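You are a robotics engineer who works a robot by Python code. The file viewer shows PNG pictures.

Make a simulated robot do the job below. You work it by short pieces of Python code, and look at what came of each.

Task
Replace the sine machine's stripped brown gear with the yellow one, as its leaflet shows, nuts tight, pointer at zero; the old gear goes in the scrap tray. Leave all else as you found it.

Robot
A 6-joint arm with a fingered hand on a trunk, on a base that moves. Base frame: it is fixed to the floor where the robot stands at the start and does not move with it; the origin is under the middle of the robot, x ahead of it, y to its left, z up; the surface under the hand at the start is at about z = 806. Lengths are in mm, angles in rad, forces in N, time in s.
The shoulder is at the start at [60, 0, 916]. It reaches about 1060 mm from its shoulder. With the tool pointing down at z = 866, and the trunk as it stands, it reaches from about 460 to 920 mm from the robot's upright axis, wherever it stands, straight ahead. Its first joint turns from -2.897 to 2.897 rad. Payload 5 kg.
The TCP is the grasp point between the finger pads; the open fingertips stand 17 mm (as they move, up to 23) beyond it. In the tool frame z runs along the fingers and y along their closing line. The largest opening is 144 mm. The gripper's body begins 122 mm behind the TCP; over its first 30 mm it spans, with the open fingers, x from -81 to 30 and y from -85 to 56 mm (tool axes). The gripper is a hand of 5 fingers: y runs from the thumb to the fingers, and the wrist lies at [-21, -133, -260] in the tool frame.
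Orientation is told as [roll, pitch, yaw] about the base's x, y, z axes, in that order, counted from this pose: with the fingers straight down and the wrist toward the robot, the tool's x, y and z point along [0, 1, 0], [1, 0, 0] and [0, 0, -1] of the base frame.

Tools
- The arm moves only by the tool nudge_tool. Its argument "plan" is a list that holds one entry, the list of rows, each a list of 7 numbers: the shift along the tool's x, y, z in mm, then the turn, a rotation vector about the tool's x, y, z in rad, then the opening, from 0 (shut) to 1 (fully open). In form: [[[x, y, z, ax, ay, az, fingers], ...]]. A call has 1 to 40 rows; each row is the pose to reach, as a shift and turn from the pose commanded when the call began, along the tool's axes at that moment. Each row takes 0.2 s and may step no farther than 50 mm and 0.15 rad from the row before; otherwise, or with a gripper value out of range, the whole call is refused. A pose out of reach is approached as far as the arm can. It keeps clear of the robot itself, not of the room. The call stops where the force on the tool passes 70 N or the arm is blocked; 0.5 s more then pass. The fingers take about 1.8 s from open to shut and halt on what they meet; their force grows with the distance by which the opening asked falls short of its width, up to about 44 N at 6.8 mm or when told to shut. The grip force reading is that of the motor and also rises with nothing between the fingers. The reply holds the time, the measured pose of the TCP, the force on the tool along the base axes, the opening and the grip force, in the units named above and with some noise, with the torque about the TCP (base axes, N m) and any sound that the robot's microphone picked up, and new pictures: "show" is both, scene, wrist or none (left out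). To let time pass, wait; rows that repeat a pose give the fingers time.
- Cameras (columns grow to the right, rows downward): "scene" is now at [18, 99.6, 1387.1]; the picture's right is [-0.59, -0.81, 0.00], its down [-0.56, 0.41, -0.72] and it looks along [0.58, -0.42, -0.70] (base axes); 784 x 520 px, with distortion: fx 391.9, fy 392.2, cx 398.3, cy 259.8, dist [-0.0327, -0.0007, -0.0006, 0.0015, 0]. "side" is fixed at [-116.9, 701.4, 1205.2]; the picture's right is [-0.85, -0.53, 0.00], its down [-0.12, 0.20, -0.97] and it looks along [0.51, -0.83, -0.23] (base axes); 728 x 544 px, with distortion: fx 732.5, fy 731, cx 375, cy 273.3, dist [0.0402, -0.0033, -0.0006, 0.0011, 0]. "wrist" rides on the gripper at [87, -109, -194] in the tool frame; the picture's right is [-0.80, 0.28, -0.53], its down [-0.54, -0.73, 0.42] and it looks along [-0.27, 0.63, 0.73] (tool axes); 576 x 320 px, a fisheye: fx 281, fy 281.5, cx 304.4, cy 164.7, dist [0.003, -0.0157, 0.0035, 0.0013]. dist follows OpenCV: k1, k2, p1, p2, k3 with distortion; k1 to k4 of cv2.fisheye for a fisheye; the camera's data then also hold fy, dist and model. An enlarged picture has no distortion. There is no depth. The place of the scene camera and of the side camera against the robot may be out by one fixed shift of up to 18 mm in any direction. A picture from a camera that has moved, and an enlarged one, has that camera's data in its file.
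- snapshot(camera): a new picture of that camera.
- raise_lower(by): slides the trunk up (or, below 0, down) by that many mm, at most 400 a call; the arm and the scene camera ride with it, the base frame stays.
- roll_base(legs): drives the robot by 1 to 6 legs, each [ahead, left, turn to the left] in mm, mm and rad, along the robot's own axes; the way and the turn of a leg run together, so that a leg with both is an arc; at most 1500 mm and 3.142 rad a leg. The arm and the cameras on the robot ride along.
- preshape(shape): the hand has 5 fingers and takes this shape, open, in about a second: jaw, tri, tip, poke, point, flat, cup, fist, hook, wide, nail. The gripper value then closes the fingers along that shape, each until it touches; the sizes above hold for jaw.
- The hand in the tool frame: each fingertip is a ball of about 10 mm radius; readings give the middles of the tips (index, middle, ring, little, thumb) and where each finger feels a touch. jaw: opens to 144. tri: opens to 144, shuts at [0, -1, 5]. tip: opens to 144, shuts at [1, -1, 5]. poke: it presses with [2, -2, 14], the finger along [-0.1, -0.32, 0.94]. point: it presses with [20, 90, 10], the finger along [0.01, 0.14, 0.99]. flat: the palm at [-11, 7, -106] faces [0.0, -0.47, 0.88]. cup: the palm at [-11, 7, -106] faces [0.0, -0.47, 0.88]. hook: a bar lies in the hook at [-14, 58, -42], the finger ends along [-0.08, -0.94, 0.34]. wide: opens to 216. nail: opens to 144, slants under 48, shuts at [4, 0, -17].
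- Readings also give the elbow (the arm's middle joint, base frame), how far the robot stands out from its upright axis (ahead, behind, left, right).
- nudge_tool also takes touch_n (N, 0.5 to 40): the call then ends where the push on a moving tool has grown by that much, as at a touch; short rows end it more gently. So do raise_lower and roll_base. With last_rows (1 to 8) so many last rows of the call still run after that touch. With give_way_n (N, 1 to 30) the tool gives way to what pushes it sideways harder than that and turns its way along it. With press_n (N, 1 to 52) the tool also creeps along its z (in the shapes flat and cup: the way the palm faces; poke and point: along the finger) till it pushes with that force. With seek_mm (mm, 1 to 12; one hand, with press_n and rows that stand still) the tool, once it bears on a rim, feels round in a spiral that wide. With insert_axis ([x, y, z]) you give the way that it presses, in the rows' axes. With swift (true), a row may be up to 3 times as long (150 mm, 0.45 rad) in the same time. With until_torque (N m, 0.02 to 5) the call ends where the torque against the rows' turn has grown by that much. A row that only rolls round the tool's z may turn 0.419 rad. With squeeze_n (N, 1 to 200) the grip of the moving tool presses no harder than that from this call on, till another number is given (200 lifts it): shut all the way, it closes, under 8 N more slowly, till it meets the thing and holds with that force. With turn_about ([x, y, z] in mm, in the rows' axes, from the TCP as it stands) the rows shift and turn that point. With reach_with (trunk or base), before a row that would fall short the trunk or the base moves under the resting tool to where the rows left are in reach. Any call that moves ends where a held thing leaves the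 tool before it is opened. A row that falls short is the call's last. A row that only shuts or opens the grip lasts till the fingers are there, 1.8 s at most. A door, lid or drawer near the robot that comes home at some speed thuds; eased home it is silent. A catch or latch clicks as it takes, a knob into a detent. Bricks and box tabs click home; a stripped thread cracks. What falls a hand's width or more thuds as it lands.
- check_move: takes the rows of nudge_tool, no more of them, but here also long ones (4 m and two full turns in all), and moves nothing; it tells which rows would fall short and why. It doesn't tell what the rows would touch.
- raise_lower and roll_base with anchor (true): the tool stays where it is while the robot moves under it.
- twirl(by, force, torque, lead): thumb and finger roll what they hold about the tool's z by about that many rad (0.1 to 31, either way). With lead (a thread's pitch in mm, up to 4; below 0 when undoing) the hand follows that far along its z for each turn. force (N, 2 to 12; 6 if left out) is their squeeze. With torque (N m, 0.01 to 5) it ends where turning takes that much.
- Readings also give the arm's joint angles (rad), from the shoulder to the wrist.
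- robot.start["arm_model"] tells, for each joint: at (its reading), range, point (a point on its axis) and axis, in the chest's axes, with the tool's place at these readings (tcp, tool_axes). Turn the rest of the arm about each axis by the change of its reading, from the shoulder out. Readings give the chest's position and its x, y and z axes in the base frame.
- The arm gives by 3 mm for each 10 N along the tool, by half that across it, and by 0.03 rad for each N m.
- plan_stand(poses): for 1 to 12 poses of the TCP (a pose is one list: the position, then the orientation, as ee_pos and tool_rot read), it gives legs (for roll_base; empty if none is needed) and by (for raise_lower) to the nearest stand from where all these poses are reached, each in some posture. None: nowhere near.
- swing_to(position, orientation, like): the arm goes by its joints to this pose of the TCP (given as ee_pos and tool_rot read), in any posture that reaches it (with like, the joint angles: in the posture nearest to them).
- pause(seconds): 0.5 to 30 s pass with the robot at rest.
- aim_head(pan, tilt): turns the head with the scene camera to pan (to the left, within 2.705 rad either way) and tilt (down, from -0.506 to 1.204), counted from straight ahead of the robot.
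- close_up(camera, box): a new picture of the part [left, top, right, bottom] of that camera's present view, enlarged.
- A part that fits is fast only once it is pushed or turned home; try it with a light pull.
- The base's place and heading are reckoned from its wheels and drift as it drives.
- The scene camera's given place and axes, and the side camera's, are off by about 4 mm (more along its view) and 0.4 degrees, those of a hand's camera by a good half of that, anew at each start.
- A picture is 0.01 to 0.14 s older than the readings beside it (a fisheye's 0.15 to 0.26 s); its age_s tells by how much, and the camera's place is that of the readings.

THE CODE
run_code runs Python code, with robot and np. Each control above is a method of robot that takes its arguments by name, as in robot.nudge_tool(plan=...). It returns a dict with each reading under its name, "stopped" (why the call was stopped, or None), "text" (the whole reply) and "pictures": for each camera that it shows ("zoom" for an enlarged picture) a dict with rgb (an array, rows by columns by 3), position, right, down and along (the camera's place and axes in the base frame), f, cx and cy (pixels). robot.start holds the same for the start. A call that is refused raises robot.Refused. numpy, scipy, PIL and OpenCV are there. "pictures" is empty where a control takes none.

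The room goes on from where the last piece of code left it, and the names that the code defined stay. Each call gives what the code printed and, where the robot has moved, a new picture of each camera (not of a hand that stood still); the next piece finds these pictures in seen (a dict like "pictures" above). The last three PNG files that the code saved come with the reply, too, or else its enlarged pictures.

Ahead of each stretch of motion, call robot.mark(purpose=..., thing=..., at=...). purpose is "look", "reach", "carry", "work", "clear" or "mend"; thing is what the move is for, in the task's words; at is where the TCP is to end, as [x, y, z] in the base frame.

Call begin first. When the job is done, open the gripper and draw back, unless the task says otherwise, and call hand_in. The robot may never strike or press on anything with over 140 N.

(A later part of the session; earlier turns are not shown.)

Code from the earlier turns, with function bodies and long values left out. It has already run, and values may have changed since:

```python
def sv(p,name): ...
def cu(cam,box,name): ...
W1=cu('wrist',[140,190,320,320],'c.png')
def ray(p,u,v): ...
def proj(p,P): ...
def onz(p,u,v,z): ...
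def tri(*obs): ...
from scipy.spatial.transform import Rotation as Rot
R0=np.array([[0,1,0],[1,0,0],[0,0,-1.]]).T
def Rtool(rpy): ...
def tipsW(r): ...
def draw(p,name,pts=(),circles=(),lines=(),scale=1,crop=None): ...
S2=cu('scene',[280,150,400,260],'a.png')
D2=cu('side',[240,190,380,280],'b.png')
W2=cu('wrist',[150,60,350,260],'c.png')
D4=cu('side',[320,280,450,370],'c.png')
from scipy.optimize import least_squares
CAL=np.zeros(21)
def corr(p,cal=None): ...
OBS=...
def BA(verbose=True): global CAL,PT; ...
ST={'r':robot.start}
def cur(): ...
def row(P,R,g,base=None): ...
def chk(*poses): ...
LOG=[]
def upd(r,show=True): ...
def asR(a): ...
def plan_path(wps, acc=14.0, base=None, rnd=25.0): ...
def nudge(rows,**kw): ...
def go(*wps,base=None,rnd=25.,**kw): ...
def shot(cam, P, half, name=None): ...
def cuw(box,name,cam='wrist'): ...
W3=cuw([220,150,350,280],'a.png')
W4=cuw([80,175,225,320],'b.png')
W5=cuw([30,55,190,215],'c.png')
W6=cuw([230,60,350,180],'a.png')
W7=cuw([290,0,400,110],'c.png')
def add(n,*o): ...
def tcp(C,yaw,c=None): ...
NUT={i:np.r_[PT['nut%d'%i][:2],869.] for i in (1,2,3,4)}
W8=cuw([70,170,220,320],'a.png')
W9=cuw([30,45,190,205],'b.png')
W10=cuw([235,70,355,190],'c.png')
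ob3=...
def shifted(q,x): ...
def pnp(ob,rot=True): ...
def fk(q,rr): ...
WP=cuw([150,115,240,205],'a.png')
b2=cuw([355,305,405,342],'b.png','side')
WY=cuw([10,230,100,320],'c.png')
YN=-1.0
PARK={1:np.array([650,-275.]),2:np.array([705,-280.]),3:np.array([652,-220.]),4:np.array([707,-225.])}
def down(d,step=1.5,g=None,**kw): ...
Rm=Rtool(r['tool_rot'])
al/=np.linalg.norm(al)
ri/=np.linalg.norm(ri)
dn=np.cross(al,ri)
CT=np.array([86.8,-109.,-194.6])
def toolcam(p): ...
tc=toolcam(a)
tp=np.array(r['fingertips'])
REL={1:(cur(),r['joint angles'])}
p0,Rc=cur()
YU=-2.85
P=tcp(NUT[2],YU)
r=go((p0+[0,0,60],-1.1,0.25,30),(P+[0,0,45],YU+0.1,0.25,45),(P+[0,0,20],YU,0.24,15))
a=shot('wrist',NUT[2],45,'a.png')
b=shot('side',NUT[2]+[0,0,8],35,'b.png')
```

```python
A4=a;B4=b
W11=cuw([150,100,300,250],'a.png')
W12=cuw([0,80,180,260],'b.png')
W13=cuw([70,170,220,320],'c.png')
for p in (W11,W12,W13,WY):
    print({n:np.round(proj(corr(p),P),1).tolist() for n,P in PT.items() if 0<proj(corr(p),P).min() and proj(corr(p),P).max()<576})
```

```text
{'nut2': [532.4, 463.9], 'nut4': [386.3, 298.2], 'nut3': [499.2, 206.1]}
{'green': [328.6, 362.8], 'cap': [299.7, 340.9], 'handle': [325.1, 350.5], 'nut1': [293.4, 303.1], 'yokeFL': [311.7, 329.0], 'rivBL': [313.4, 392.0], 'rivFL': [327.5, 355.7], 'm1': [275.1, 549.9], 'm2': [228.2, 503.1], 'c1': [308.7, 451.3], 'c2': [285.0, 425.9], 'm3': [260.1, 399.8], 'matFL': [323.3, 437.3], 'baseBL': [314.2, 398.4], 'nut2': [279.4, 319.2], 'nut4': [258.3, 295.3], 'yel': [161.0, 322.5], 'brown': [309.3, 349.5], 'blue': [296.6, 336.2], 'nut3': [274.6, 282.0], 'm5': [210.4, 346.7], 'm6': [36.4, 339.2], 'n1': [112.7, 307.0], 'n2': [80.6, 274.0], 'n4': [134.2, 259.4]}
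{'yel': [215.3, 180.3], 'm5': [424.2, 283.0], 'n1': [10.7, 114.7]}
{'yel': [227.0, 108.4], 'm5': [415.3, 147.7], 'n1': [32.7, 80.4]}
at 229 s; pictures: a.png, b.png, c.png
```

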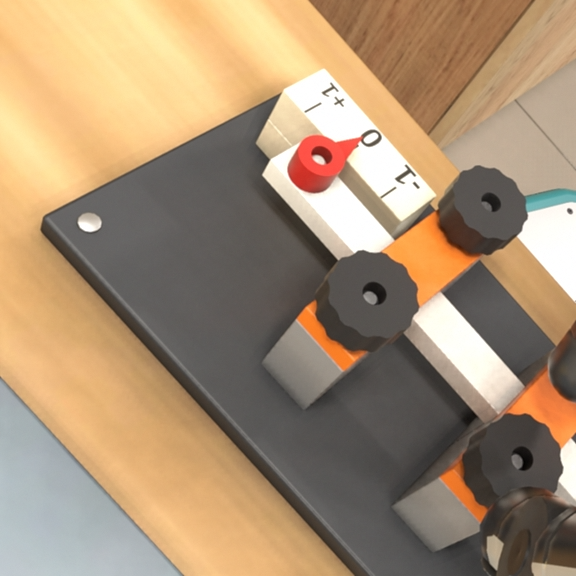

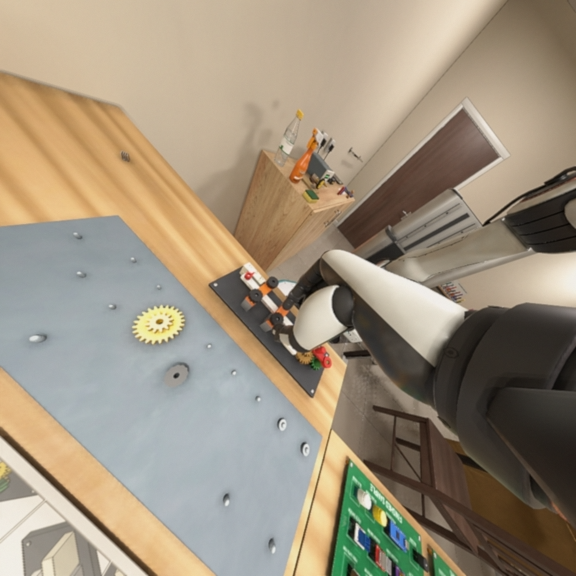

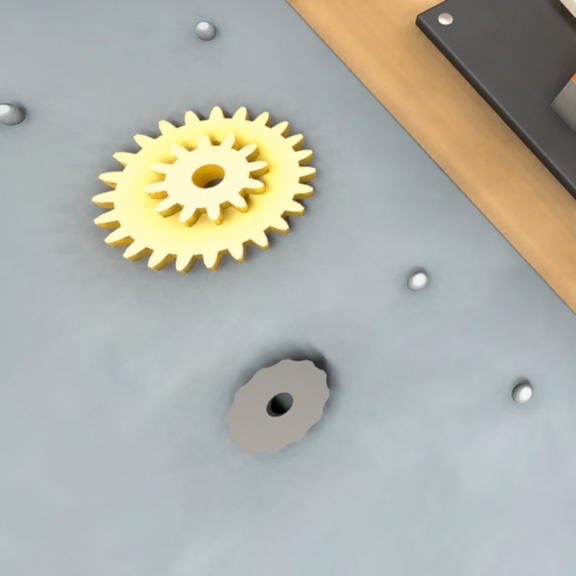

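```python
for n,p,u,v in ob3[:-1]: add(n,(p,u,v))
add('nut2',(A4,290,253),(W11,523,458),(B4,365,297));add('nut4',(W11,375,293));add('nut3',(W11,491,202))
add('yel',(W13,208,176),(WY,225,97),(B4,171,266));add('m5',(W13,419,280),(WY,412,139));add('n1',(W13,3,111),(WY,31,69))
add('rivBR',(W11,89,222),(W13,445,18));add('ptr',(W11,322,153),(WP,256,305),(W3,471,196));add('m4',(W13,523,393),(WY,496,207))
add('scTR',(W11,324,68),(WP,272,110),(D4,606,196));add('scTL',(W11,283,92),(WP,182,163),(D4,556,186))
add('m6',(W12,33,339));add('m1',(W12,271,548));add('m2',(W12,226,502));add('c1',(W12,306,450));add('c2',(W12,282,425))
VIEWS=[(robot.start,[W1,W2]),(LOG[1],[W3,W4,W5,W6,W7]),(LOG[3],[W8,W9,W10]),(LOG[4],[WP,WY]),(LOG[-1],[A4,W11,W12,W13])]
# fingertip sightings: view, finger, picture, u, v, sigma mm
TIPS=[(0,0,S2,217,194,1.5),(0,1,S2,276,175,1.5),(0,4,S2,459,414,2.),(0,0,D2,106,307,1.2),(0,1,D2,160,300,1.2),(0,4,D2,594,365,1.2),(0,0,W2,471,273,1.2),
(3,4,b2,264-95,208-95,1.),(3,0,b2,523+95,258-95,1.),(4,4,B4,159,150,1.),(4,0,B4,556,181,1.),(4,0,A4,395,103,1.)]
def posed(q,P,R):
    q=dict(q);q['position']=P+R@q['position']
    for k in ('right','down','along'): q[k]=R@q[k]
    return q
def toolcam(p,cal=None):
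    q=dict(p);q.update(position=CT.copy(),along=al,right=ri,down=dn,cam='w');return corr(q,cal)
def prior(rr,p):
    R=Rtool(rr['tool_rot']);Pf,Rf=fk(rr['joint angles'],rr)
    Rw=np.stack([p['right'],p['down'],p['along']],1)@np.stack([ri,dn,al],1).T
    Rm=Rot.from_matrix([R,Rf,Rw]).mean().as_matrix()
    return np.mean([rr['ee_pos'],Pf,p['position']-Rw@CT],0),Rm
ZK={'matBL':806,'matFL':806,'matBR':806}
def BA2(verbose=True):
    global CAL,PT,VP
    names=list(OBS);X0=np.array([PT[n] if n in PT else tri(*[(corr(p),u,v) for p,u,v in OBS[n]])[0] for n in names])
    pri=[prior(rr,ps[0]) for rr,ps in VIEWS];vi={id(p):k for k,(rr,ps) in enumerate(VIEWS) for p in ps}
    sig=np.r_[[10]*3,[2.5,2.5,4],[.005]*3,[2.5,2.5,4],[.005]*3,[1.8,1.8,2.5],[.004]*3,np.tile([.9,.9,.9,.0015,.0015,.0015],len(VIEWS))];m=len(sig)
    def poses(x): return [(P+d[:3],Rot.from_rotvec(d[3:]).as_matrix()@R) for (P,R),d in zip(pri,x[21:m].reshape(-1,6))]
    def res(x):
        cal=x[:21];X=x[m:].reshape(-1,3);r=list(x[:m]/sig);cc={};po=poses(x)
        def C(p):
            if id(p) not in cc: cc[id(p)]=posed(toolcam(p,cal),*po[vi[id(p)]]) if p['cam']=='w' else corr(p,cal)
            return cc[id(p)]
        for n,P in zip(names,X):
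            for p,u,v in OBS[n]: r+=list((proj(C(p),P)-[u,v])/1.0)
            if n in ZK: r.append((P[2]-ZK[n])/0.7)
        for k,f,p,u,v,s in TIPS:
            q=C(p);P=po[k][0]+po[k][1]@np.array(VIEWS[k][0]['fingertips'][f]); r+=list((proj(q,P)-[u,v])/q['f']*np.linalg.norm(P-q['position'])/s)
        return np.array(r)
    o=least_squares(res,np.r_[CAL,np.zeros(m-21),X0.ravel()],x_scale=np.r_[sig,np.ones(X0.size)],loss='soft_l1',max_nfev=25)
    CAL=o.x[:21];PT.update(zip(names,o.x[m:].reshape(-1,3)));VP=poses(o.x)
    if verbose:
        print('cal',CAL[:3],CAL[3:6],CAL[6:9]*57.3,CAL[9:12],CAL[12:15]*57.3,CAL[15:18],CAL[18:]*57.3,'cost',o.cost)
        for k,(rr,ps) in enumerate(VIEWS): print('view',k,VP[k][0],'ee',rr['ee_pos']-VP[k][0],'fk',fk(rr['joint angles'],rr)[0]-VP[k][0],'prior',pri[k][0]-VP[k][0],o.x[24+6*k:27+6*k]*1000)
        for n in names: print(n,PT[n],np.array([np.linalg.norm(proj(posed(toolcam(p),*VP[vi[id(p)]]) if p['cam']=='w' else corr(p),PT[n])-[u,v]) for p,u,v in OBS[n]]))
        print(o.fun[-2*len(TIPS):])
BA2()
```

```text
cal [ 6.44 -3.03 -7.12] [ 0.69  0.24 -3.09] [ 0.1   0.11 -0.18] [-1.26  0.65  3.59] [-0.21 -0.13 -0.23] [-0.36  1.06  1.31] [-0.04 -0.14  0.02] cost 560.8714136636729
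view 0 [ 515.42 -121.81  991.36] ee [ 0.08  0.61 -0.26] fk [-0.77 -0.17  0.22] prior [-0.03  0.12 -0.12] [-0.05 -0.04  0.03]
view 1 [ 451.93 -216.91  925.53] ee [ 0.27 -0.49 -0.63] fk [-0.16 -0.63 -0.35] prior [ 0.05 -0.27 -0.43] [-0.1  -0.26  0.11]
view 2 [ 451.88 -217.01  873.69] ee [-0.68  0.51 -1.09] fk [-0.51 -1.27  0.33] prior [ 0.09 -0.4  -0.33] [ 0.06 -0.16  0.15]
view 3 [ 450.44 -219.96  875.99] ee [0.36 0.16 0.41] fk [ 0.12 -0.07  0.37] prior [-0.32 -0.04  0.06] [ 0.02 -0.04  0.1 ]
view 4 [ 502.51 -219.78  892.3 ] ee [1.29 0.58 0.7 ] fk [ 0.28 -1.11  1.62] prior [0.8  0.17 1.37] [ 0.41 -0.04 -0.21]
green [484.01 -75.16 861.59] [1.43 2.48 3.23 1.52 0.78 1.39 0.84 0.91 1.5 ]
cap [ 497.76 -156.38  862.14] [0.57 0.26 4.37 0.38 1.05 3.35]
handle [ 482.23 -107.69  880.48] [0.51 0.44 5.07 0.58 0.99 3.63]
nut1 [ 451.67 -216.03  873.27] [0.55 0.43 3.15 0.75 5.34]
yokeFL [ 444.63 -137.88  848.82] [2.05 0.37 6.35 0.41 3.08 5.89]
rivBL [530.93 -47.98 813.07] [0.67 3.16 2.78 0.8  0.79 2.48 1.14 1.19 1.53]
rivFL [439.48 -44.26 813.36] [0.53 2.93 3.68 5.85]
m1 [704.26 -26.7  816.48] [ 0.79  0.27  2.64  4.09  2.5  10.33]
m2 [ 700.94 -113.18  816.15] [0.24 0.39 3.08 2.35 2.05 7.19]
c1 [609.98 -22.67 819.77] [0.82 0.68 2.82 2.23 1.91 2.12 6.38]
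c2 [607.35 -84.14 819.72] [0.85 1.33 2.34 3.63 1.81 1.58 5.83]
m3 [ 604.77 -145.51  816.67] [0.28 0.19 2.97 1.77 0.34 1.36 1.86]
matBL [745.56   5.54 806.8 ] [0.46 0.14 2.62 3.65 1.61]
matFL [577.27  12.87 807.29] [0.63 0.29 3.16 3.28 3.28]
baseBL [538.87 -40.15 812.15] [1.12 0.14 2.11 2.55 1.68 1.22 0.92 0.8 ]
nut2 [ 503.16 -218.45  872.98] [ 0.43  0.49  0.78  4.81  9.84 37.8  21.7   0.31]
nut4 [ 500.37 -277.73  873.36] [ 0.69  0.13  5.24 20.32]
yel [ 621.13 -342.98  828.47] [1.01 0.57 0.78 4.16 6.01 8.65 9.87 1.48]
brown [ 481.29 -114.8   838.56] [0.18 0.2 ]
blue [ 480.32 -156.03  837.65] [0.39 3.08 0.5  2.32]
nut3 [ 449.2  -276.11  873.02] [ 6.01  0.19 17.3 ]
m5 [ 599.65 -268.65  816.14] [ 3.85  0.22  6.41 10.3   9.21]
m6 [ 701.83 -402.59  815.92] [4.97 0.43 1.83]
n1 [ 643.71 -399.6   816.64] [5.11 0.34 6.97 4.8  8.83]
n2 [ 641.62 -459.94  816.22] [5.07 0.26 7.62]
n4 [ 586.49 -457.01  816.74] [5.15 0.16]
matBR [ 723.35 -562.94  804.92] [4.69 0.25 5.32]
trayFL [ 805.49 -650.9   834.27] [6.6 1.6]
trayFR [ 816.31 -784.18  825.88] [4.48 0.05]
trayBR [ 916.42 -795.55  823.57] [5.4  0.96]
rivBR [ 635.16 -267.5  1091.87] [0.94 0.18]
ptr [ 471.81 -323.19  857.4 ] [ 7.28  9.59 12.31]
m4 [ 601.77 -207.99  803.59] [6.31 2.73]
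scTR [ 439.46 -348.55  846.52] [9.73 6.34 5.05]
scTL [ 457.16 -349.47  846.3 ] [10.77  8.33  4.09]
[ 0.47 -0.94  1.14 -0.95  1.46 -1.32  0.23  0.34  1.29 -0.21  3.54 -0.8   1.9  -1.1   0.97 -0.13  2.96  1.05  0.75  2.34  2.67  4.28  2.82 -1.  ]
at 229 s; pictures: none, as the robot has not moved
```

```python
OBS.pop('rivBR');OBS.pop('m4')
import inspect
def BA2(verbose=True):
    global CAL,PT,VP
    names=list(OBS);X0=np.array([PT[n] if n in PT else tri(*[(corr(p),u,v) for p,u,v in OBS[n]])[0] for n in names])
    pri=[prior(rr,ps[0]) for rr,ps in VIEWS];vi={id(p):k for k,(rr,ps) in enumerate(VIEWS) for p in ps}
    sig=np.r_[[10]*3,[2.5,2.5,4],[.005]*3,[2.5,2.5,4],[.005]*3,[1.8,1.8,2.5],[.004]*3,np.tile([.9,.9,.9,.0015,.0015,.0015],len(VIEWS))];m=len(sig)
    def poses(x): return [(P+d[:3],Rot.from_rotvec(d[3:]).as_matrix()@R) for (P,R),d in zip(pri,x[21:m].reshape(-1,6))]
    def res(x):
        cal=x[:21];X=x[m:].reshape(-1,3);r=list(x[:m]/sig);cc={};po=poses(x)
        def C(p):
            if id(p) not in cc: cc[id(p)]=posed(toolcam(p,cal),*po[vi[id(p)]]) if p['cam']=='w' else corr(p,cal)
            return cc[id(p)]
        for n,P in zip(names,X):
            for p,u,v in OBS[n]: r+=list((proj(C(p),P)-[u,v])/1.0)
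            if n in ZK: r.append((P[2]-ZK[n])/0.7)
        for k,f,p,u,v,s in TIPS:
            q=C(p);P=po[k][0]+po[k][1]@np.array(VIEWS[k][0]['fingertips'][f]); r+=list((proj(q,P)-[u,v])/q['f']*np.linalg.norm(P-q['position'])/s)
        return np.array(r)
    x=np.r_[CAL,np.zeros(m-21),X0.ravel()];sc=np.r_[sig,np.ones(X0.size)]
    for it in range(7):
        r0=res(x);J=np.stack([(res(x+np.eye(len(x))[i]*sc[i]*1e-3)-r0)/1e-3 for i in range(len(x))],1)
        w=np.ones(len(r0)) if it<2 else 1/np.sqrt(np.maximum(1,np.abs(r0)/1.5));w[:m]=1
        x=x+sc*np.linalg.lstsq(J*w[:,None],-r0*w,rcond=None)[0]
    r0=res(x)
    CAL=x[:21];PT.update(zip(names,x[m:].reshape(-1,3)));VP=poses(x)
    if verbose:
        print('cal',CAL[:3],CAL[3:6],CAL[6:9]*57.3,CAL[9:12],CAL[12:15]*57.3,CAL[15:18],CAL[18:]*57.3,'cost',r0@r0/2)
        for k,(rr,ps) in enumerate(VIEWS): print('view',k,VP[k][0],'ee',rr['ee_pos']-VP[k][0],'fk',fk(rr['joint angles'],rr)[0]-VP[k][0],'prior',pri[k][0]-VP[k][0],x[24+6*k:27+6*k]*1000)
        for n in names: print(n,PT[n],np.array([np.linalg.norm(proj(posed(toolcam(p),*VP[vi[id(p)]]) if p['cam']=='w' else corr(p),PT[n])-[u,v]) for p,u,v in OBS[n]]))
        print(r0[-2*len(TIPS):])
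BA2()
```

```text
cal [ 2.31 -1.57 -7.23] [ 1.75 -1.15 -4.  ] [ 0.21  0.1  -0.26] [-1.82  2.35  0.91] [-0.07 -0.15 -0.25] [ 2.4   1.25 -1.74] [-0.02 -0.02 -0.01] cost 77.59548456037088
view 0 [ 515.06 -121.5   991.26] ee [ 0.44  0.3  -0.16] fk [-0.41 -0.47  0.32] prior [ 0.33 -0.18 -0.03] [ 0.42 -0.18  1.15]
view 1 [ 452.21 -217.3   925.24] ee [-0.01 -0.1  -0.34] fk [-0.45 -0.24 -0.05] prior [-0.24  0.11 -0.13] [ 0.78 -0.91 -1.04]
view 2 [ 451.82 -217.86  873.32] ee [-0.62  1.36 -0.72] fk [-0.45 -0.42  0.7 ] prior [0.15 0.45 0.04] [-0.47  0.54  0.72]
view 3 [ 450.63 -219.64  875.55] ee [ 0.17 -0.16  0.85] fk [-0.08 -0.39  0.81] prior [-0.51 -0.36  0.5 ] [ 0.67 -0.18  0.19]
view 4 [ 503.02 -219.58  895.06] ee [ 0.78  0.38 -2.06] fk [-0.23 -1.31 -1.14] prior [ 0.29 -0.04 -1.39] [-0.25  0.31 -1.25]
green [483.07 -76.33 860.57] [1.51 1.74 0.22 1.99 0.59 0.46 0.3  1.07 0.49]
cap [ 497.16 -158.16  861.24] [0.48 0.06 0.75 0.6  0.65 0.14]
handle [ 481.56 -109.13  879.49] [0.59 0.24 1.54 0.66 0.51 1.08]
nut1 [ 450.74 -218.28  872.59] [0.48 0.15 1.11 0.3  0.53]
yokeFL [ 443.67 -139.38  847.82] [2.79 0.56 2.45 0.59 1.07 1.47]
rivBL [530.45 -49.08 811.61] [0.91 0.53 0.32 0.71 0.39 0.44 0.43 0.32 0.92]
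rivFL [438.47 -45.38 811.84] [0.36 0.77 0.37 0.57]
m1 [705.02 -27.54 815.18] [0.75 0.25 0.12 1.27 0.4  1.8 ]
m2 [ 701.61 -114.54  815.12] [0.22 0.43 0.21 0.57 0.41 0.22]
c1 [610.16 -23.54 818.41] [0.99 0.64 0.57 0.66 0.69 0.13 0.81]
c2 [607.57 -85.52 818.42] [0.69 1.46 0.33 1.14 0.48 0.88 1.13]
m3 [ 604.91 -147.22  815.63] [0.37 0.16 0.35 1.18 0.09 0.33 0.39]
matBL [746.3    5.1  805.78] [0.65 0.6  0.75 0.45 0.93]
matFL [577.17  12.24 805.86] [0.55 0.45 1.57 0.7  0.86]
baseBL [538.45 -41.1  810.72] [0.82 0.4  0.57 0.55 0.33 0.51 0.06 0.27]
nut2 [ 502.55 -220.46  872.42] [0.5  0.63 0.77 0.18 0.35 0.87 1.06 0.22]
nut4 [ 499.88 -280.26  872.76] [0.69 0.3  0.41 0.3 ]
yel [ 621.21 -345.66  827.99] [1.03 0.47 0.99 1.05 1.27 0.24 0.7  1.31]
brown [ 480.61 -116.39  837.4 ] [0.02 0.02]
blue [ 479.49 -157.92  836.72] [0.91 0.23 0.88 0.6 ]
nut3 [ 448.14 -278.24  872.64] [0.48 0.33 0.46]
m5 [ 599.48 -270.8   815.85] [0.49 0.24 0.14 0.86 0.6 ]
m6 [ 702.43 -405.59  815.55] [1.14 0.64 1.02]
n1 [ 643.87 -402.33  816.34] [0.24 0.37 1.2  0.54 0.79]
n2 [ 641.21 -462.33  816.37] [0.45 0.15 0.44]
n4 [ 586.08 -459.82  816.68] [0.32 0.28]
matBR [ 722.69 -564.74  805.79] [0.82 0.31 0.91]
trayFL [ 804.13 -651.46  835.77] [1.97 1.4 ]
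trayFR [ 814.62 -784.34  827.86] [0.11 0.08]
trayBR [ 913.75 -794.02  826.11] [1.03 0.74]
ptr [ 472.04 -322.43  858.78] [2.3  0.71 0.89]
scTR [ 438.09 -348.27  846.17] [1.44 0.92 0.83]
scTL [ 456.11 -349.36  845.92] [2.88 0.51 0.49]
[-0.43 -0.51  0.16 -0.46  0.57 -1.29 -0.42  0.59  0.56  0.11  2.35 -0.72 -0.92 -1.07 -1.09  0.05  0.65  1.21 -1.25 -0.48  0.41  1.43 -0.46 -1.51]
at 229 s; pictures: none, as the robot has not moved
```

```python
def est():
    # best estimate of the true tool pose: readings, joints and the hand camera's given place
    p=robot.snapshot(camera='wrist')['pictures']['wrist'];return prior(ST['r'],p)
def cur(): return est()
NUT={i:np.r_[PT['nut%d'%i][:2],870.3] for i in (1,2,3,4)}
P=tcp(NUT[2],YU);print(P)
r=go((P,YU,0.23,10),base=VP[4]);print(est()[0])
robot.mark(purpose='work',thing='second nut: unscrew',at=(P+[0,0,8]).tolist())
def undo(maxcalls=1):
    for k in range(maxcalls):
        r=upd(robot.twirl(by=-31,force=8,lead=-1)); print('est',est()[0])
        if r['stopped']: break
    return r
r=undo()
a=shot('wrist',NUT[2]+[0,0,5],45,'a.png');b=shot('side',NUT[2]+[0,0,5],30,'b.png')
```

```text
[ 501.67 -220.31  875.2 ]
t 230.1 pos [501.5, -220.4, 875.9] rot [-0.002, 0.001, -2.854] F [-0.1, 0.0, 0.9] Tq [0.02, 0.02, 0.0] w 33.6 gf 0.2 stop None
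    fingertips: [[0.1, 26.0, 5.3], [-12.0, -5.2, -67.6], [-34.8, -10.2, -77.8], [-52.3, -12.3, -88.0], [0.1, -28.8, 4.1]]
    joints allow a turn about the tool's z of: [1.571, -2.094]
[ 501.77 -220.97  875.98]
t 274.0 pos [503.3, -223.0, 885.7] rot [-0.019, 0.004, -1.099] F [0.2, -1.8, -0.7] Tq [0.0, -0.01, 0.02] w 15.5 gf 8.0 stop the grip shut on nothing
    fingertips: [[1.7, 10.4, 3.6], [-13.3, -3.0, -82.6], [-34.7, -6.4, -93.1], [-52.1, -7.8, -99.7], [0.7, -12.1, 2.7]]
    touch: [[-2.7, 10.9, 14.6], -, -, -, -]
    fingers rolled: -6.981
    strokes: 5
    stopped: the grip shut on nothing
est [ 502.26 -222.97  885.91]
at 275 s; pictures: scene, wrist, side, a.png, b.png
```

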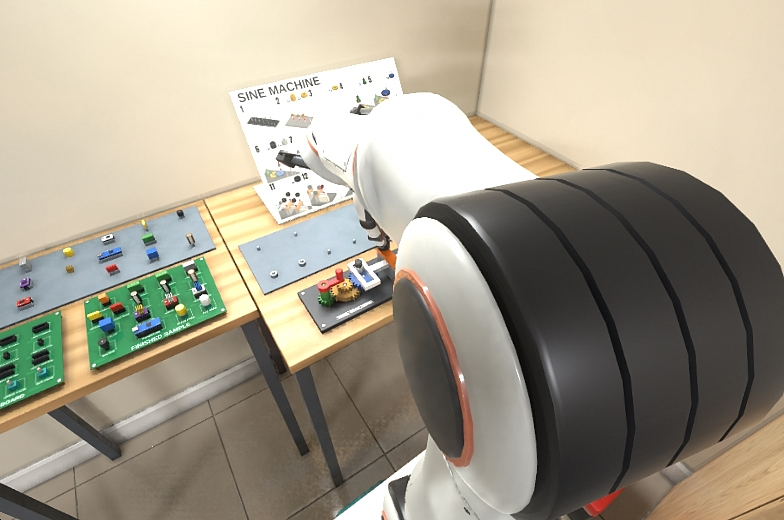

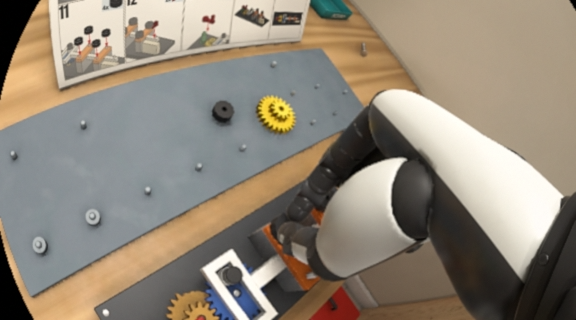

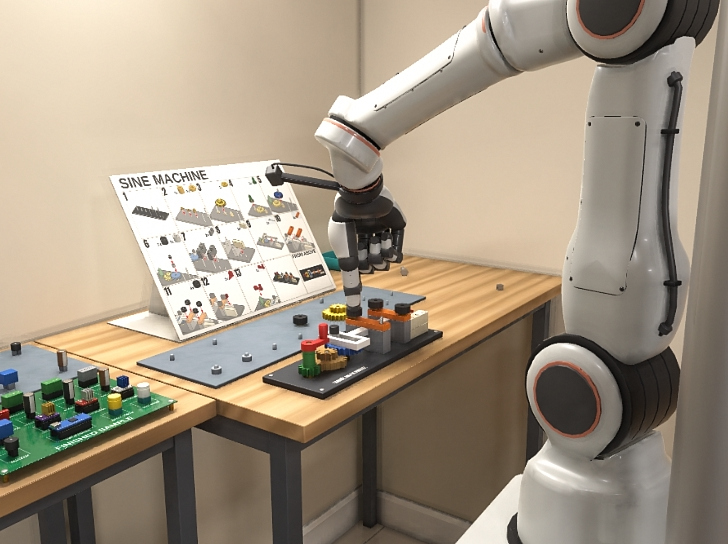

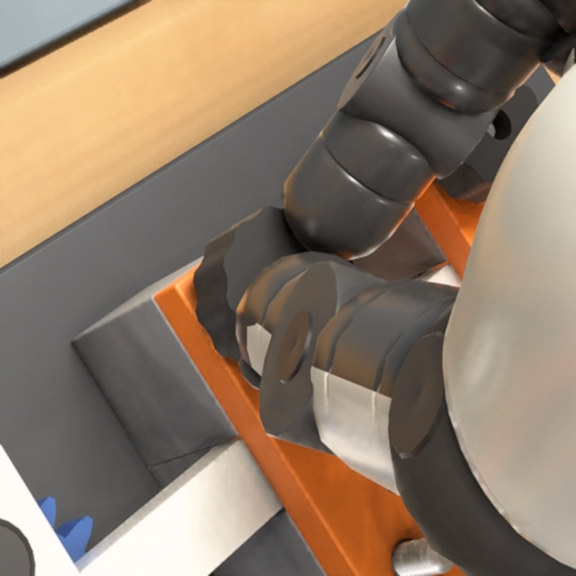

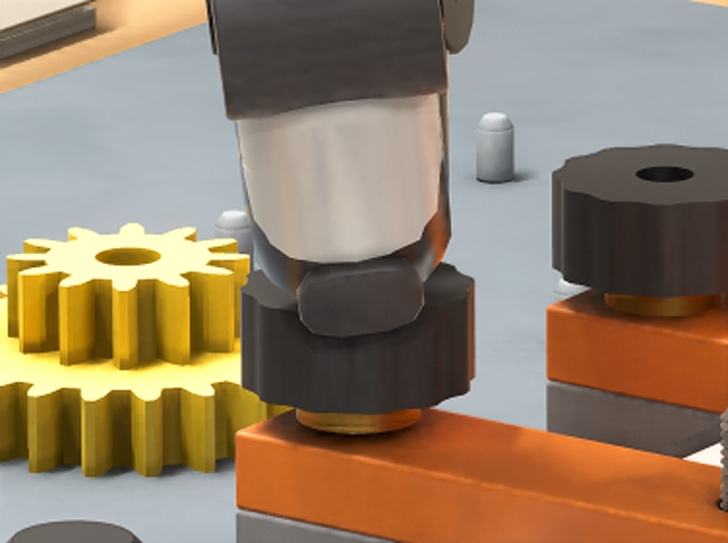

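```python
P=tcp(np.r_[NUT[2][:2],869.2],YU);print(P)
robot.mark(purpose='mend',thing='second nut: regrip lower',at=P.tolist())
p0,Rc=cur();ST['g']=0.1
r=go((p0+[0,0,2],-1.5,0.24,40),(P+[0,0,8],YU,0.24,45),(P,YU,0.23,8));print(est()[0])
robot.mark(purpose='work',thing='second nut: unscrew',at=(P+[0,0,8]).tolist())
def undo(by=-31,lead=-0.8):
    r=upd(robot.twirl(by=by,force=10,lead=lead)); print('est',est()[0]); return r
r=undo()
a=shot('wrist',NUT[2]+[0,0,5],45,'a.png');b=shot('side',NUT[2]+[0,0,5],30,'b.png')
```

```text
[ 501.67 -220.31  874.1 ]
t 278.7 pos [503.0, -218.2, 873.9] rot [0.0, -0.002, -2.847] F [-0.3, 0.0, -0.1] Tq [-0.01, 0.0, -0.01] w 33.5 gf 0.0 stop None
    fingertips: [[-0.1, 26.6, 6.6], [-12.8, -4.8, -67.4], [-35.0, -9.8, -78.2], [-51.4, -10.8, -86.6], [0.5, -27.7, 4.5]]
    joints allow a turn about the tool's z of: [1.571, -2.094]
[ 502.35 -219.57  873.8 ]
t 347.1 pos [504.6, -221.3, 875.1] rot [-0.019, 0.005, -1.097] F [0.7, 0.2, -0.5] Tq [-0.01, 0.01, 0.02] w 26.3 gf 0.0 stop None
    mean force: [0.33, 0.11, -0.39]
    fingertips: [[-0.3, 24.3, 6.3], [-12.2, -6.3, -67.6], [-36.9, -10.1, -78.5], [-52.1, -10.6, -87.7], [0.3, -26.3, 3.7]]
    fingers rolled: -10.123
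    strokes: 7
est [ 503.75 -220.84  875.92]
at 347 s; pictures: scene, wrist, side, a.png, b.png
```

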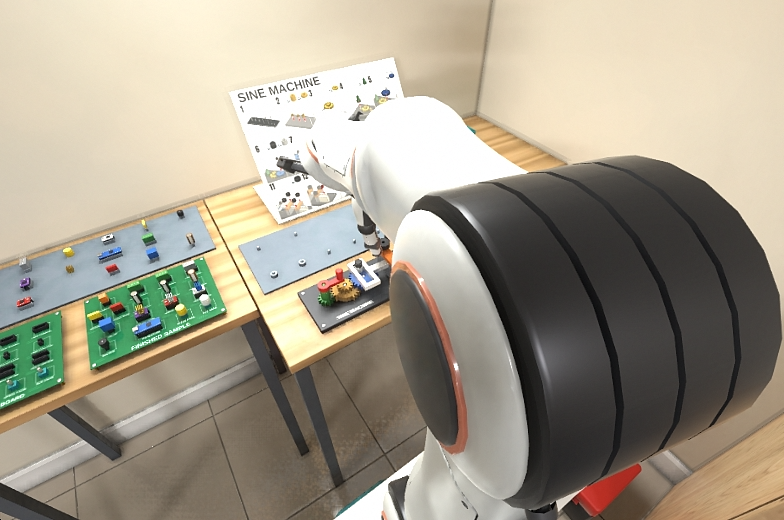

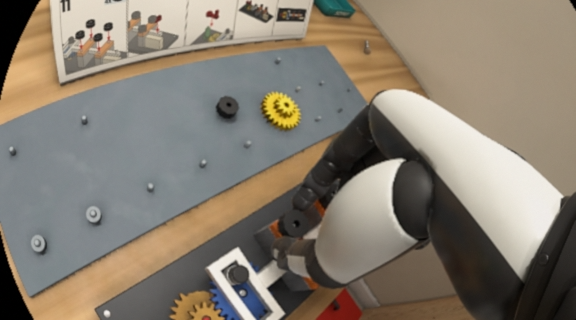

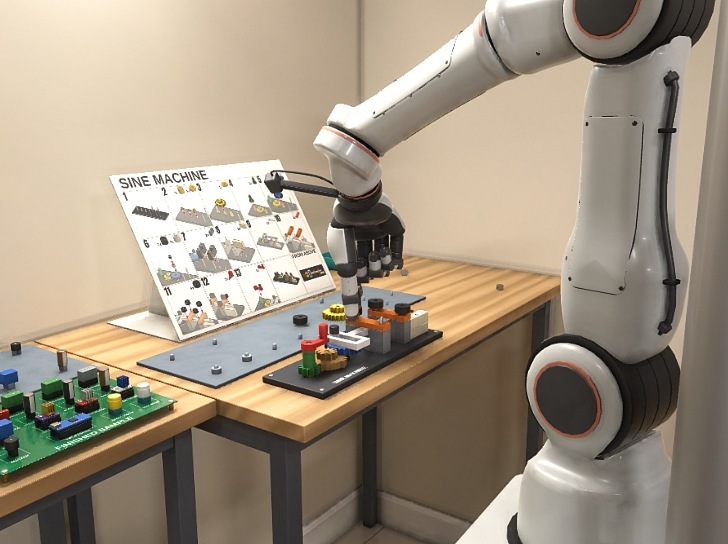

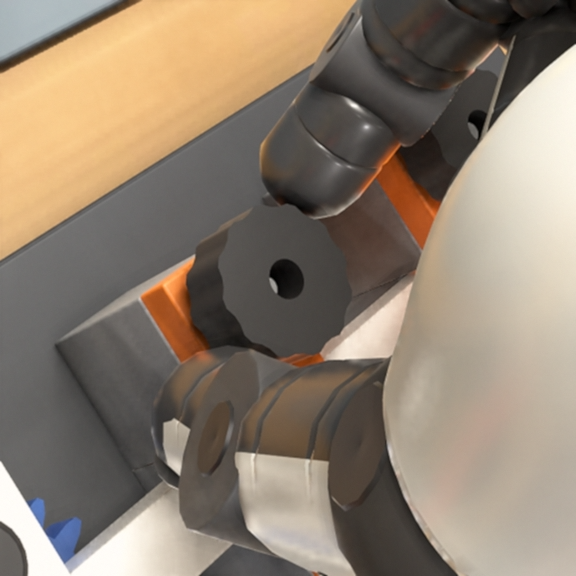

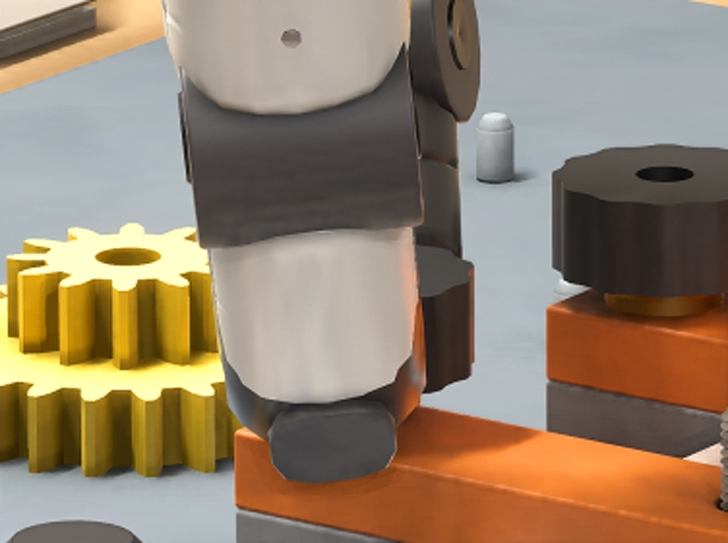

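```python
def windback(i,rise,yaw=YU,g=0.22):
    p0,Rc=cur();ST['g']=g
    y0=Rot.from_matrix(Rc@R0.T).as_euler('xyz')[2]
    C=np.r_[NUT[i][:2],868.7+rise];n=max(2,int(np.ceil(abs(yaw-y0)/0.13)))
    rows=[]
    for k in range(1,n+1):
        y=y0+(yaw-y0)*k/n;rows.append(row(tcp(C,y),asR(y),g,(p0,Rc)))
    return nudge(rows)
r=windback(2,2.7);print(est()[0])
r=undo()
a=shot('wrist',NUT[2]+[0,0,5],45,'a.png');b=shot('side',NUT[2]+[0,0,5],30,'b.png')
```

```text
t 350.5 pos [502.8, -221.0, 875.5] rot [-0.002, 0.002, -2.856] F [-0.2, -0.2, 0.6] Tq [0.07, -0.02, -0.01] w 29.2 gf 0.1 stop None
    fingertips: [[-0.3, 25.5, 6.1], [-11.6, -5.1, -66.8], [-36.9, -10.1, -78.5], [-52.1, -10.6, -87.7], [0.4, -27.2, 3.6]]
    joints allow a turn about the tool's z of: [1.571, -2.094]
[ 502.57 -220.01  875.82]
t 417.9 pos [501.4, -219.9, 883.3] rot [-0.021, 0.0, -1.087] F [-0.1, 0.0, -0.8] Tq [-0.03, -0.01, -0.01] w 21.6 gf 10.1 stop it has come off its thread and is still held
    fingertips: [[1.4, 19.9, 6.0], [-12.4, -4.0, -83.3], [-36.0, -6.8, -92.7], [-51.2, -8.0, -100.2], [0.1, -22.1, 4.2]]
    touch: [[0.3, 12.0, 5.1], -, -, -, [-0.3, -12.7, 4.1]]
    fingers rolled: -10.123
    strokes: 7
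    stopped: it has come off its thread and is still held
est [ 502.56 -220.84  883.34]
at 418 s; pictures: scene, wrist, side, a.png, b.png
```

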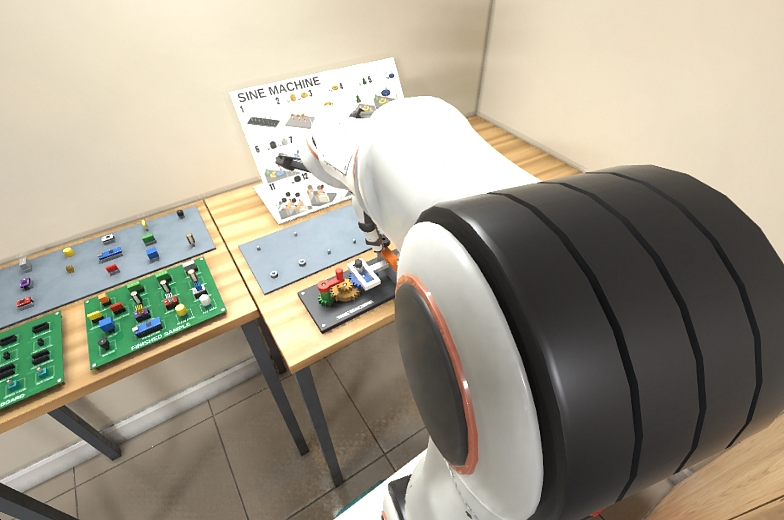

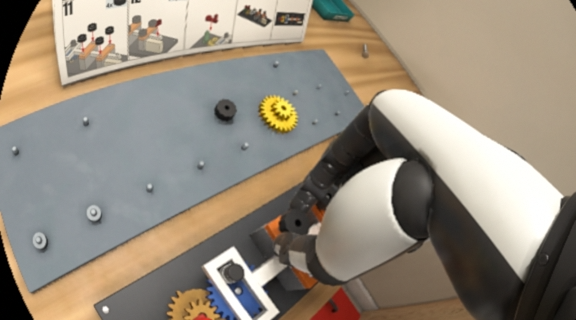

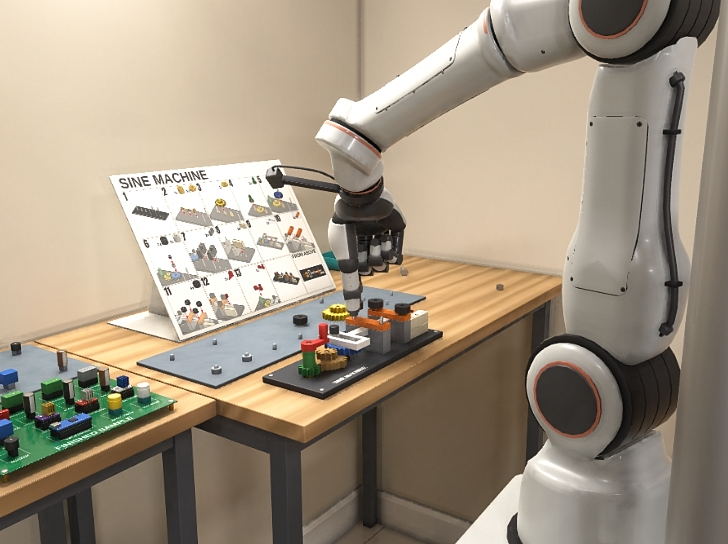

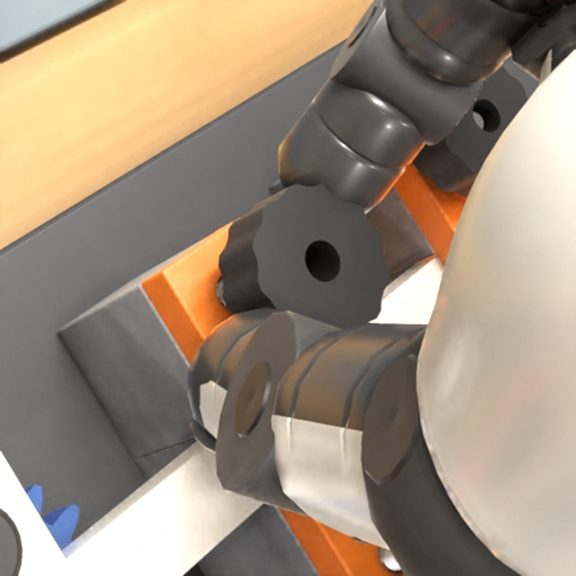

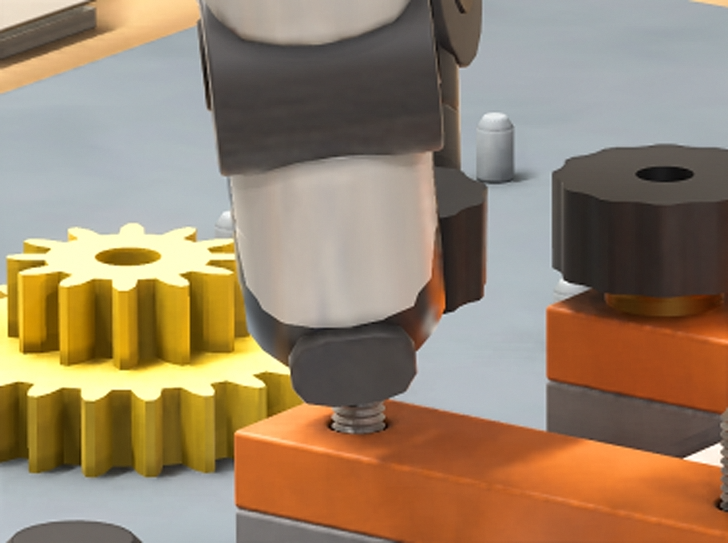

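```python
print('leaflet corners',onz(posed(toolcam(W6),*VP[1]),441,54,802),onz(posed(toolcam(W5),*VP[1]),369,154,802))
PARK[2]=np.array([702,-280.])
def park_nut(i):
    ST['g']=0.0;p0,_=cur();x,y=PARK[i]
    robot.mark(purpose='carry',thing='nut %d'%i,at=[x,y,823])
    go((p0+[0,0,30],None,0,25),([x,y,895],YN,0,45),([x,y,828],YN,0,30),squeeze_n=10)
    r=down(9,touch_n=2);print(est()[0]);return r
r=park_nut(2)
C=np.r_[PARK[2],815.]
a=shot('wrist',C,45,'a.png');b=shot('side',C,30,'b.png')
```

```text
leaflet corners [ 745.2  -519.48  802.  ] [ 762.73 -100.67  802.  ]
t 420.5 pos [701.9, -279.5, 827.7] rot [-0.001, -0.001, -0.997] F [-0.4, 0.9, -1.0] Tq [-0.01, -0.01, -0.01] w 21.6 gf 9.8 stop None
    fingertips: [[1.4, 19.9, 6.0], [-12.4, -4.0, -83.3], [-36.0, -6.8, -92.7], [-51.2, -8.0, -100.2], [0.1, -22.1, 4.2]]
    touch: [[0.7, 12.1, 4.9], -, -, -, [0.0, -12.3, 4.5]]
    joints allow a turn about the tool's z of: [1.396, -0.524]
t 421.9 pos [701.6, -279.9, 823.1] rot [-0.001, -0.001, -0.997] F [0.7, 0.3, 0.5] Tq [0.03, -0.01, 0.01] w 21.6 gf 10.2 stop stopped in row 5: the force on the tool changed by as much as was asked; the commanded pose now lies on the row's line, as far along as the tool got
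    fingertips: [[1.4, 19.9, 6.0], [-12.4, -4.0, -83.3], [-36.0, -6.8, -92.7], [-51.2, -8.0, -100.2], [0.1, -22.1, 4.2]]
    touch: [[1.4, 12.8, 6.3], -, -, -, [0.2, -13.4, 4.2]]
    joints allow a turn about the tool's z of: [1.396, -0.524]
    stopped in row 5: the force on the tool changed by as much as was asked; the commanded pose now lies on the row's line, as far along as the tool got
[ 702.16 -279.61  823.54]
at 422 s; pictures: scene, wrist, side, a.png, b.png
```

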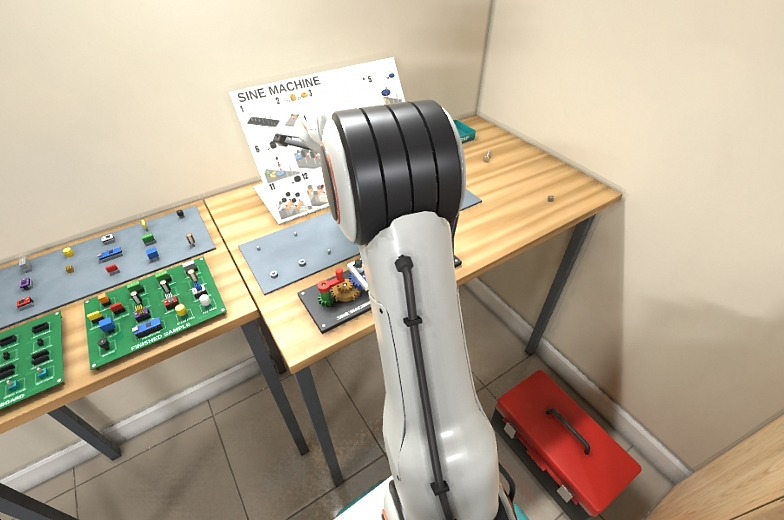

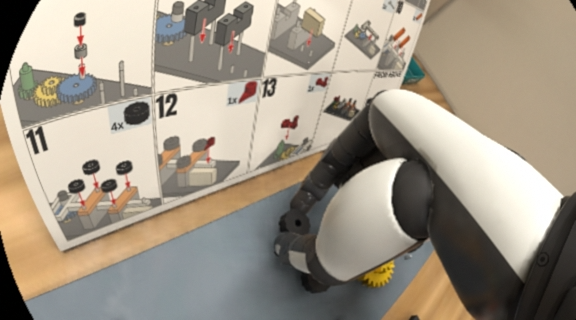

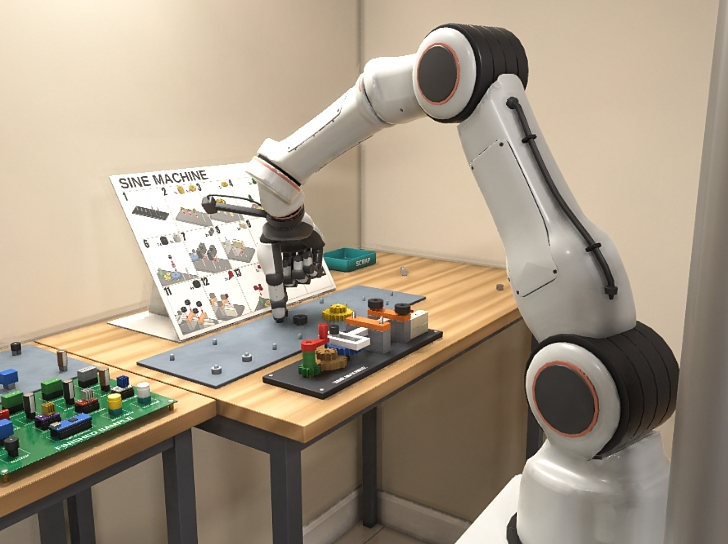

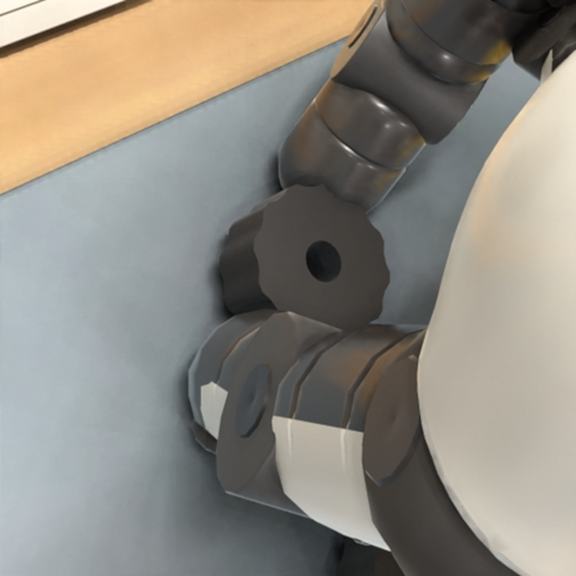

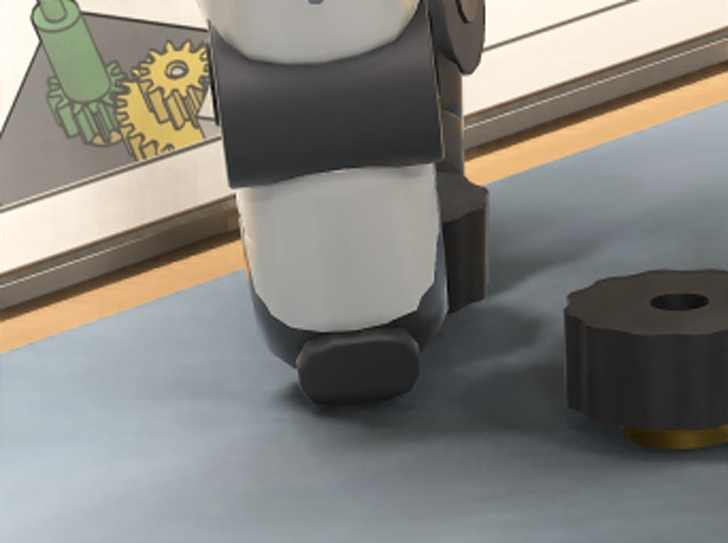

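```python
def release_to_nut(i,j):
    p0,Rc=cur();REL[i]=(p0,Rc)
    robot.mark(purpose='clear',thing='nut %d'%i,at=(p0+[0,0,30]).tolist())
    nudge([row(p0+[0,0,0.5],Rc,0.24)])
    P=tcp(np.r_[NUT[j][:2],868.7],YU)
    robot.mark(purpose='reach',thing='nut %d'%j,at=P.tolist())
    go((p0+[0,0,60],-1.1,0.24,30),(P+[0,0,45],YU+0.1,0.24,45),(P+[0,0,20],YU,0.23,15))
    return P
P=release_to_nut(2,4)
E=est();print(E[0],P)
a=shot('wrist',NUT[4],45,'a.png');b=shot('side',NUT[4]+[0,0,8],35,'b.png')
print(proj(posed(toolcam(a),*E),PT['nut4']))
```

```text
t 423.4 pos [701.6, -279.6, 823.4] rot [-0.001, -0.001, -0.997] F [-0.1, 0.3, 0.6] Tq [0.02, 0.0, 0.01] w 34.9 gf 0.0 stop None
    fingertips: [[0.3, 28.2, 6.3], [-11.9, -6.5, -69.7], [-34.9, -10.3, -81.7], [-52.3, -10.2, -89.9], [-0.1, -29.0, 3.6]]
    touch: [[4.0, 30.7, 18.3], -, -, -, -]
    joints allow a turn about the tool's z of: [1.396, -0.524]
t 427.4 pos [498.4, -280.2, 892.2] rot [0.001, -0.001, -2.859] F [-0.8, 0.2, 0.1] Tq [-0.02, 0.02, 0.0] w 33.5 gf 0.1 stop None
    fingertips: [[-0.3, 27.5, 6.1], [-11.2, -6.4, -66.8], [-35.3, -10.1, -79.8], [-52.0, -10.9, -88.0], [-0.1, -29.0, 3.6]]
    joints allow a turn about the tool's z of: [1.571, -2.094]
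[ 498.55 -279.53  893.19] [ 499.   -280.11  873.6 ]
[309.28 266.14]
at 427 s; pictures: scene, wrist, side, a.png, b.png
```

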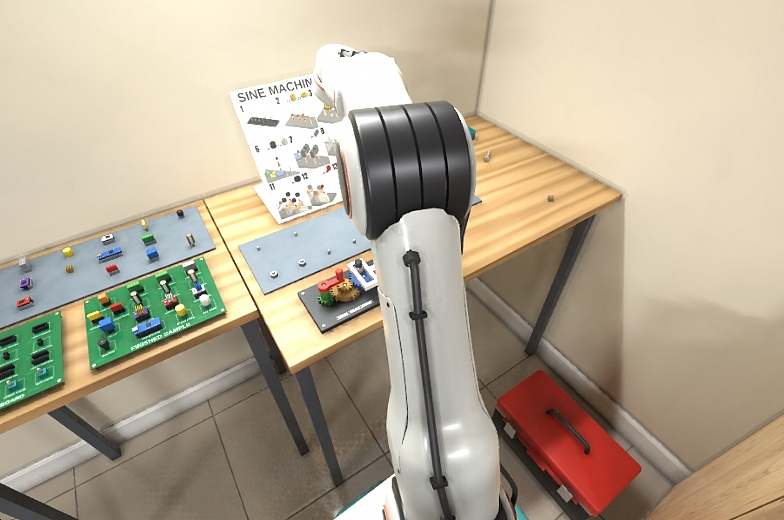

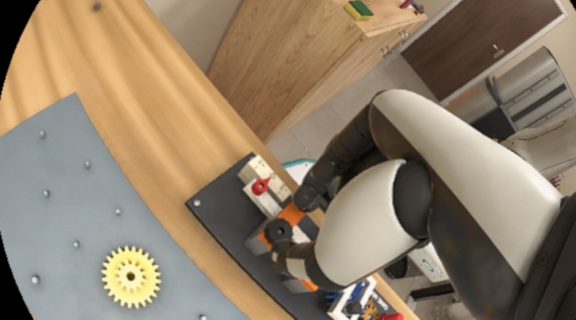

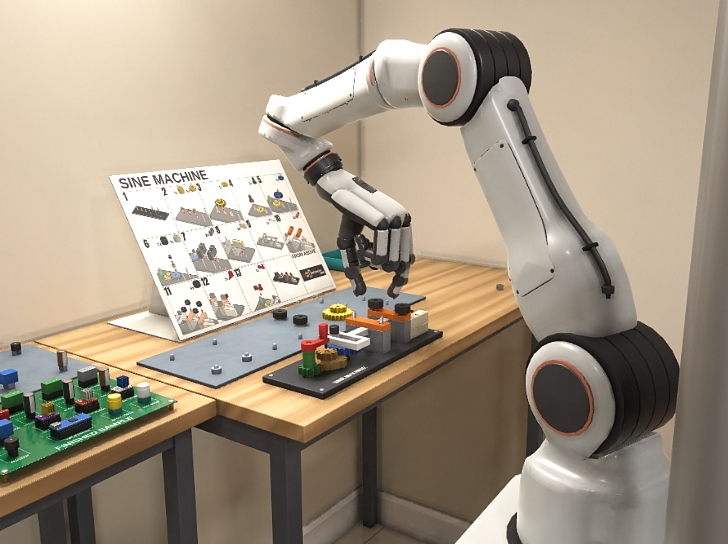

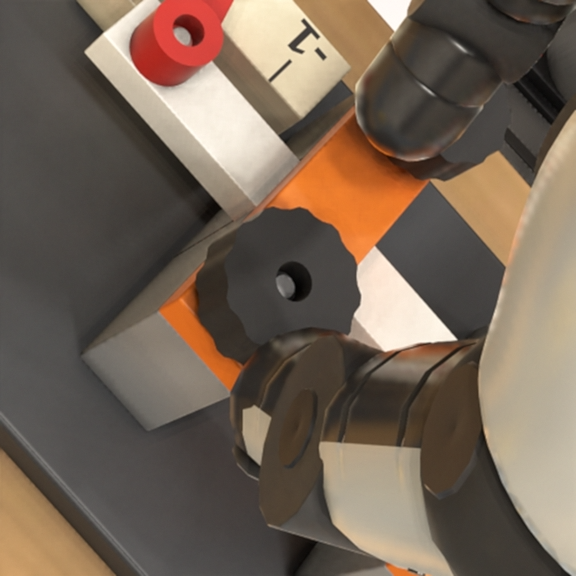

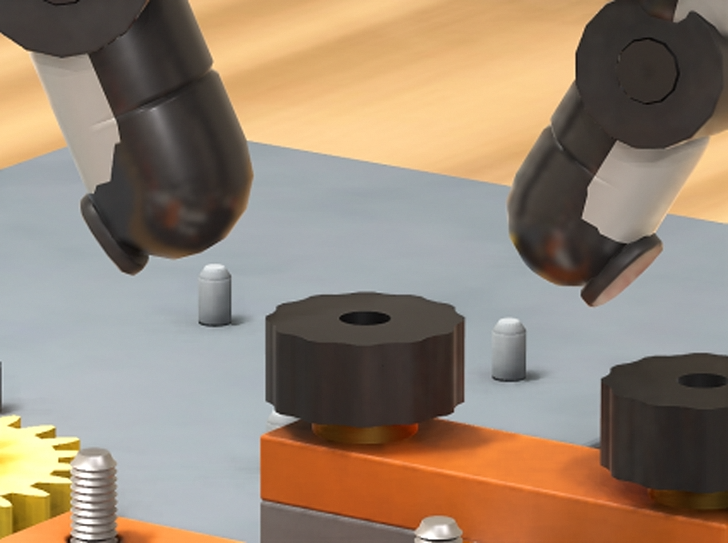

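```python
def locate(wobs,tips=(),E=None,sz=1.0,verbose=True):
    # true tool pose from wrist sightings of known points (+ fingertips in a fixed camera)
    P0,Rm=est() if E is None else E
    ft=np.array(ST['r']['fingertips'])
    def f(x):
        P=P0+x[:3];R=Rot.from_rotvec(x[3:]).as_matrix()@Rm;r=list(x/[2.5,2.5,sz,.002,.002,.002])
        for n,p,u,v in wobs: r+=list((proj(posed(toolcam(p),P,R),PT[n] if isinstance(n,str) else n)-[u,v])/1.5)
        for k,p,u,v in tips:
            q=corr(p);X=P+R@ft[k];r+=list((proj(q,X)-[u,v])/q['f']*np.linalg.norm(X-q['position'])/1.2)
        return np.array(r)
    o=least_squares(f,np.zeros(6),x_scale=[1,1,1,.002,.002,.002])
    if verbose: print('shift',o.x[:3],o.x[3:]*1000,'res',o.fun[6:])
    return P0+o.x[:3],Rot.from_rotvec(o.x[3:]).as_matrix()@Rm
W14=cuw([70,170,220,320],'c.png')
TP=locate([('nut4',a,294,281),('ptr',a,187,30)],[(4,b,252-76,260-76),(0,b,508+76,287-76)],E);print(TP[0])
print({n:np.round(proj(posed(toolcam(W14),*TP),P),1).tolist() for n,P in PT.items() if n in('yel','m5','n1','n2','n4')})
```

```text
shift [-2.8  -0.26  1.42] [-0.23 -0.03  1.19] res [ 2.01  0.24 -1.89 -0.86  0.1  -1.54  1.45  0.99]
[ 495.75 -279.79  894.61]
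{'yel': [315.6, 319.7], 'm5': [514.5, 402.3], 'n1': [113.5, 263.8], 'n2': [-23.4, 125.9], 'n4': [186.2, 35.8]}
at 427 s; pictures: c.png
```

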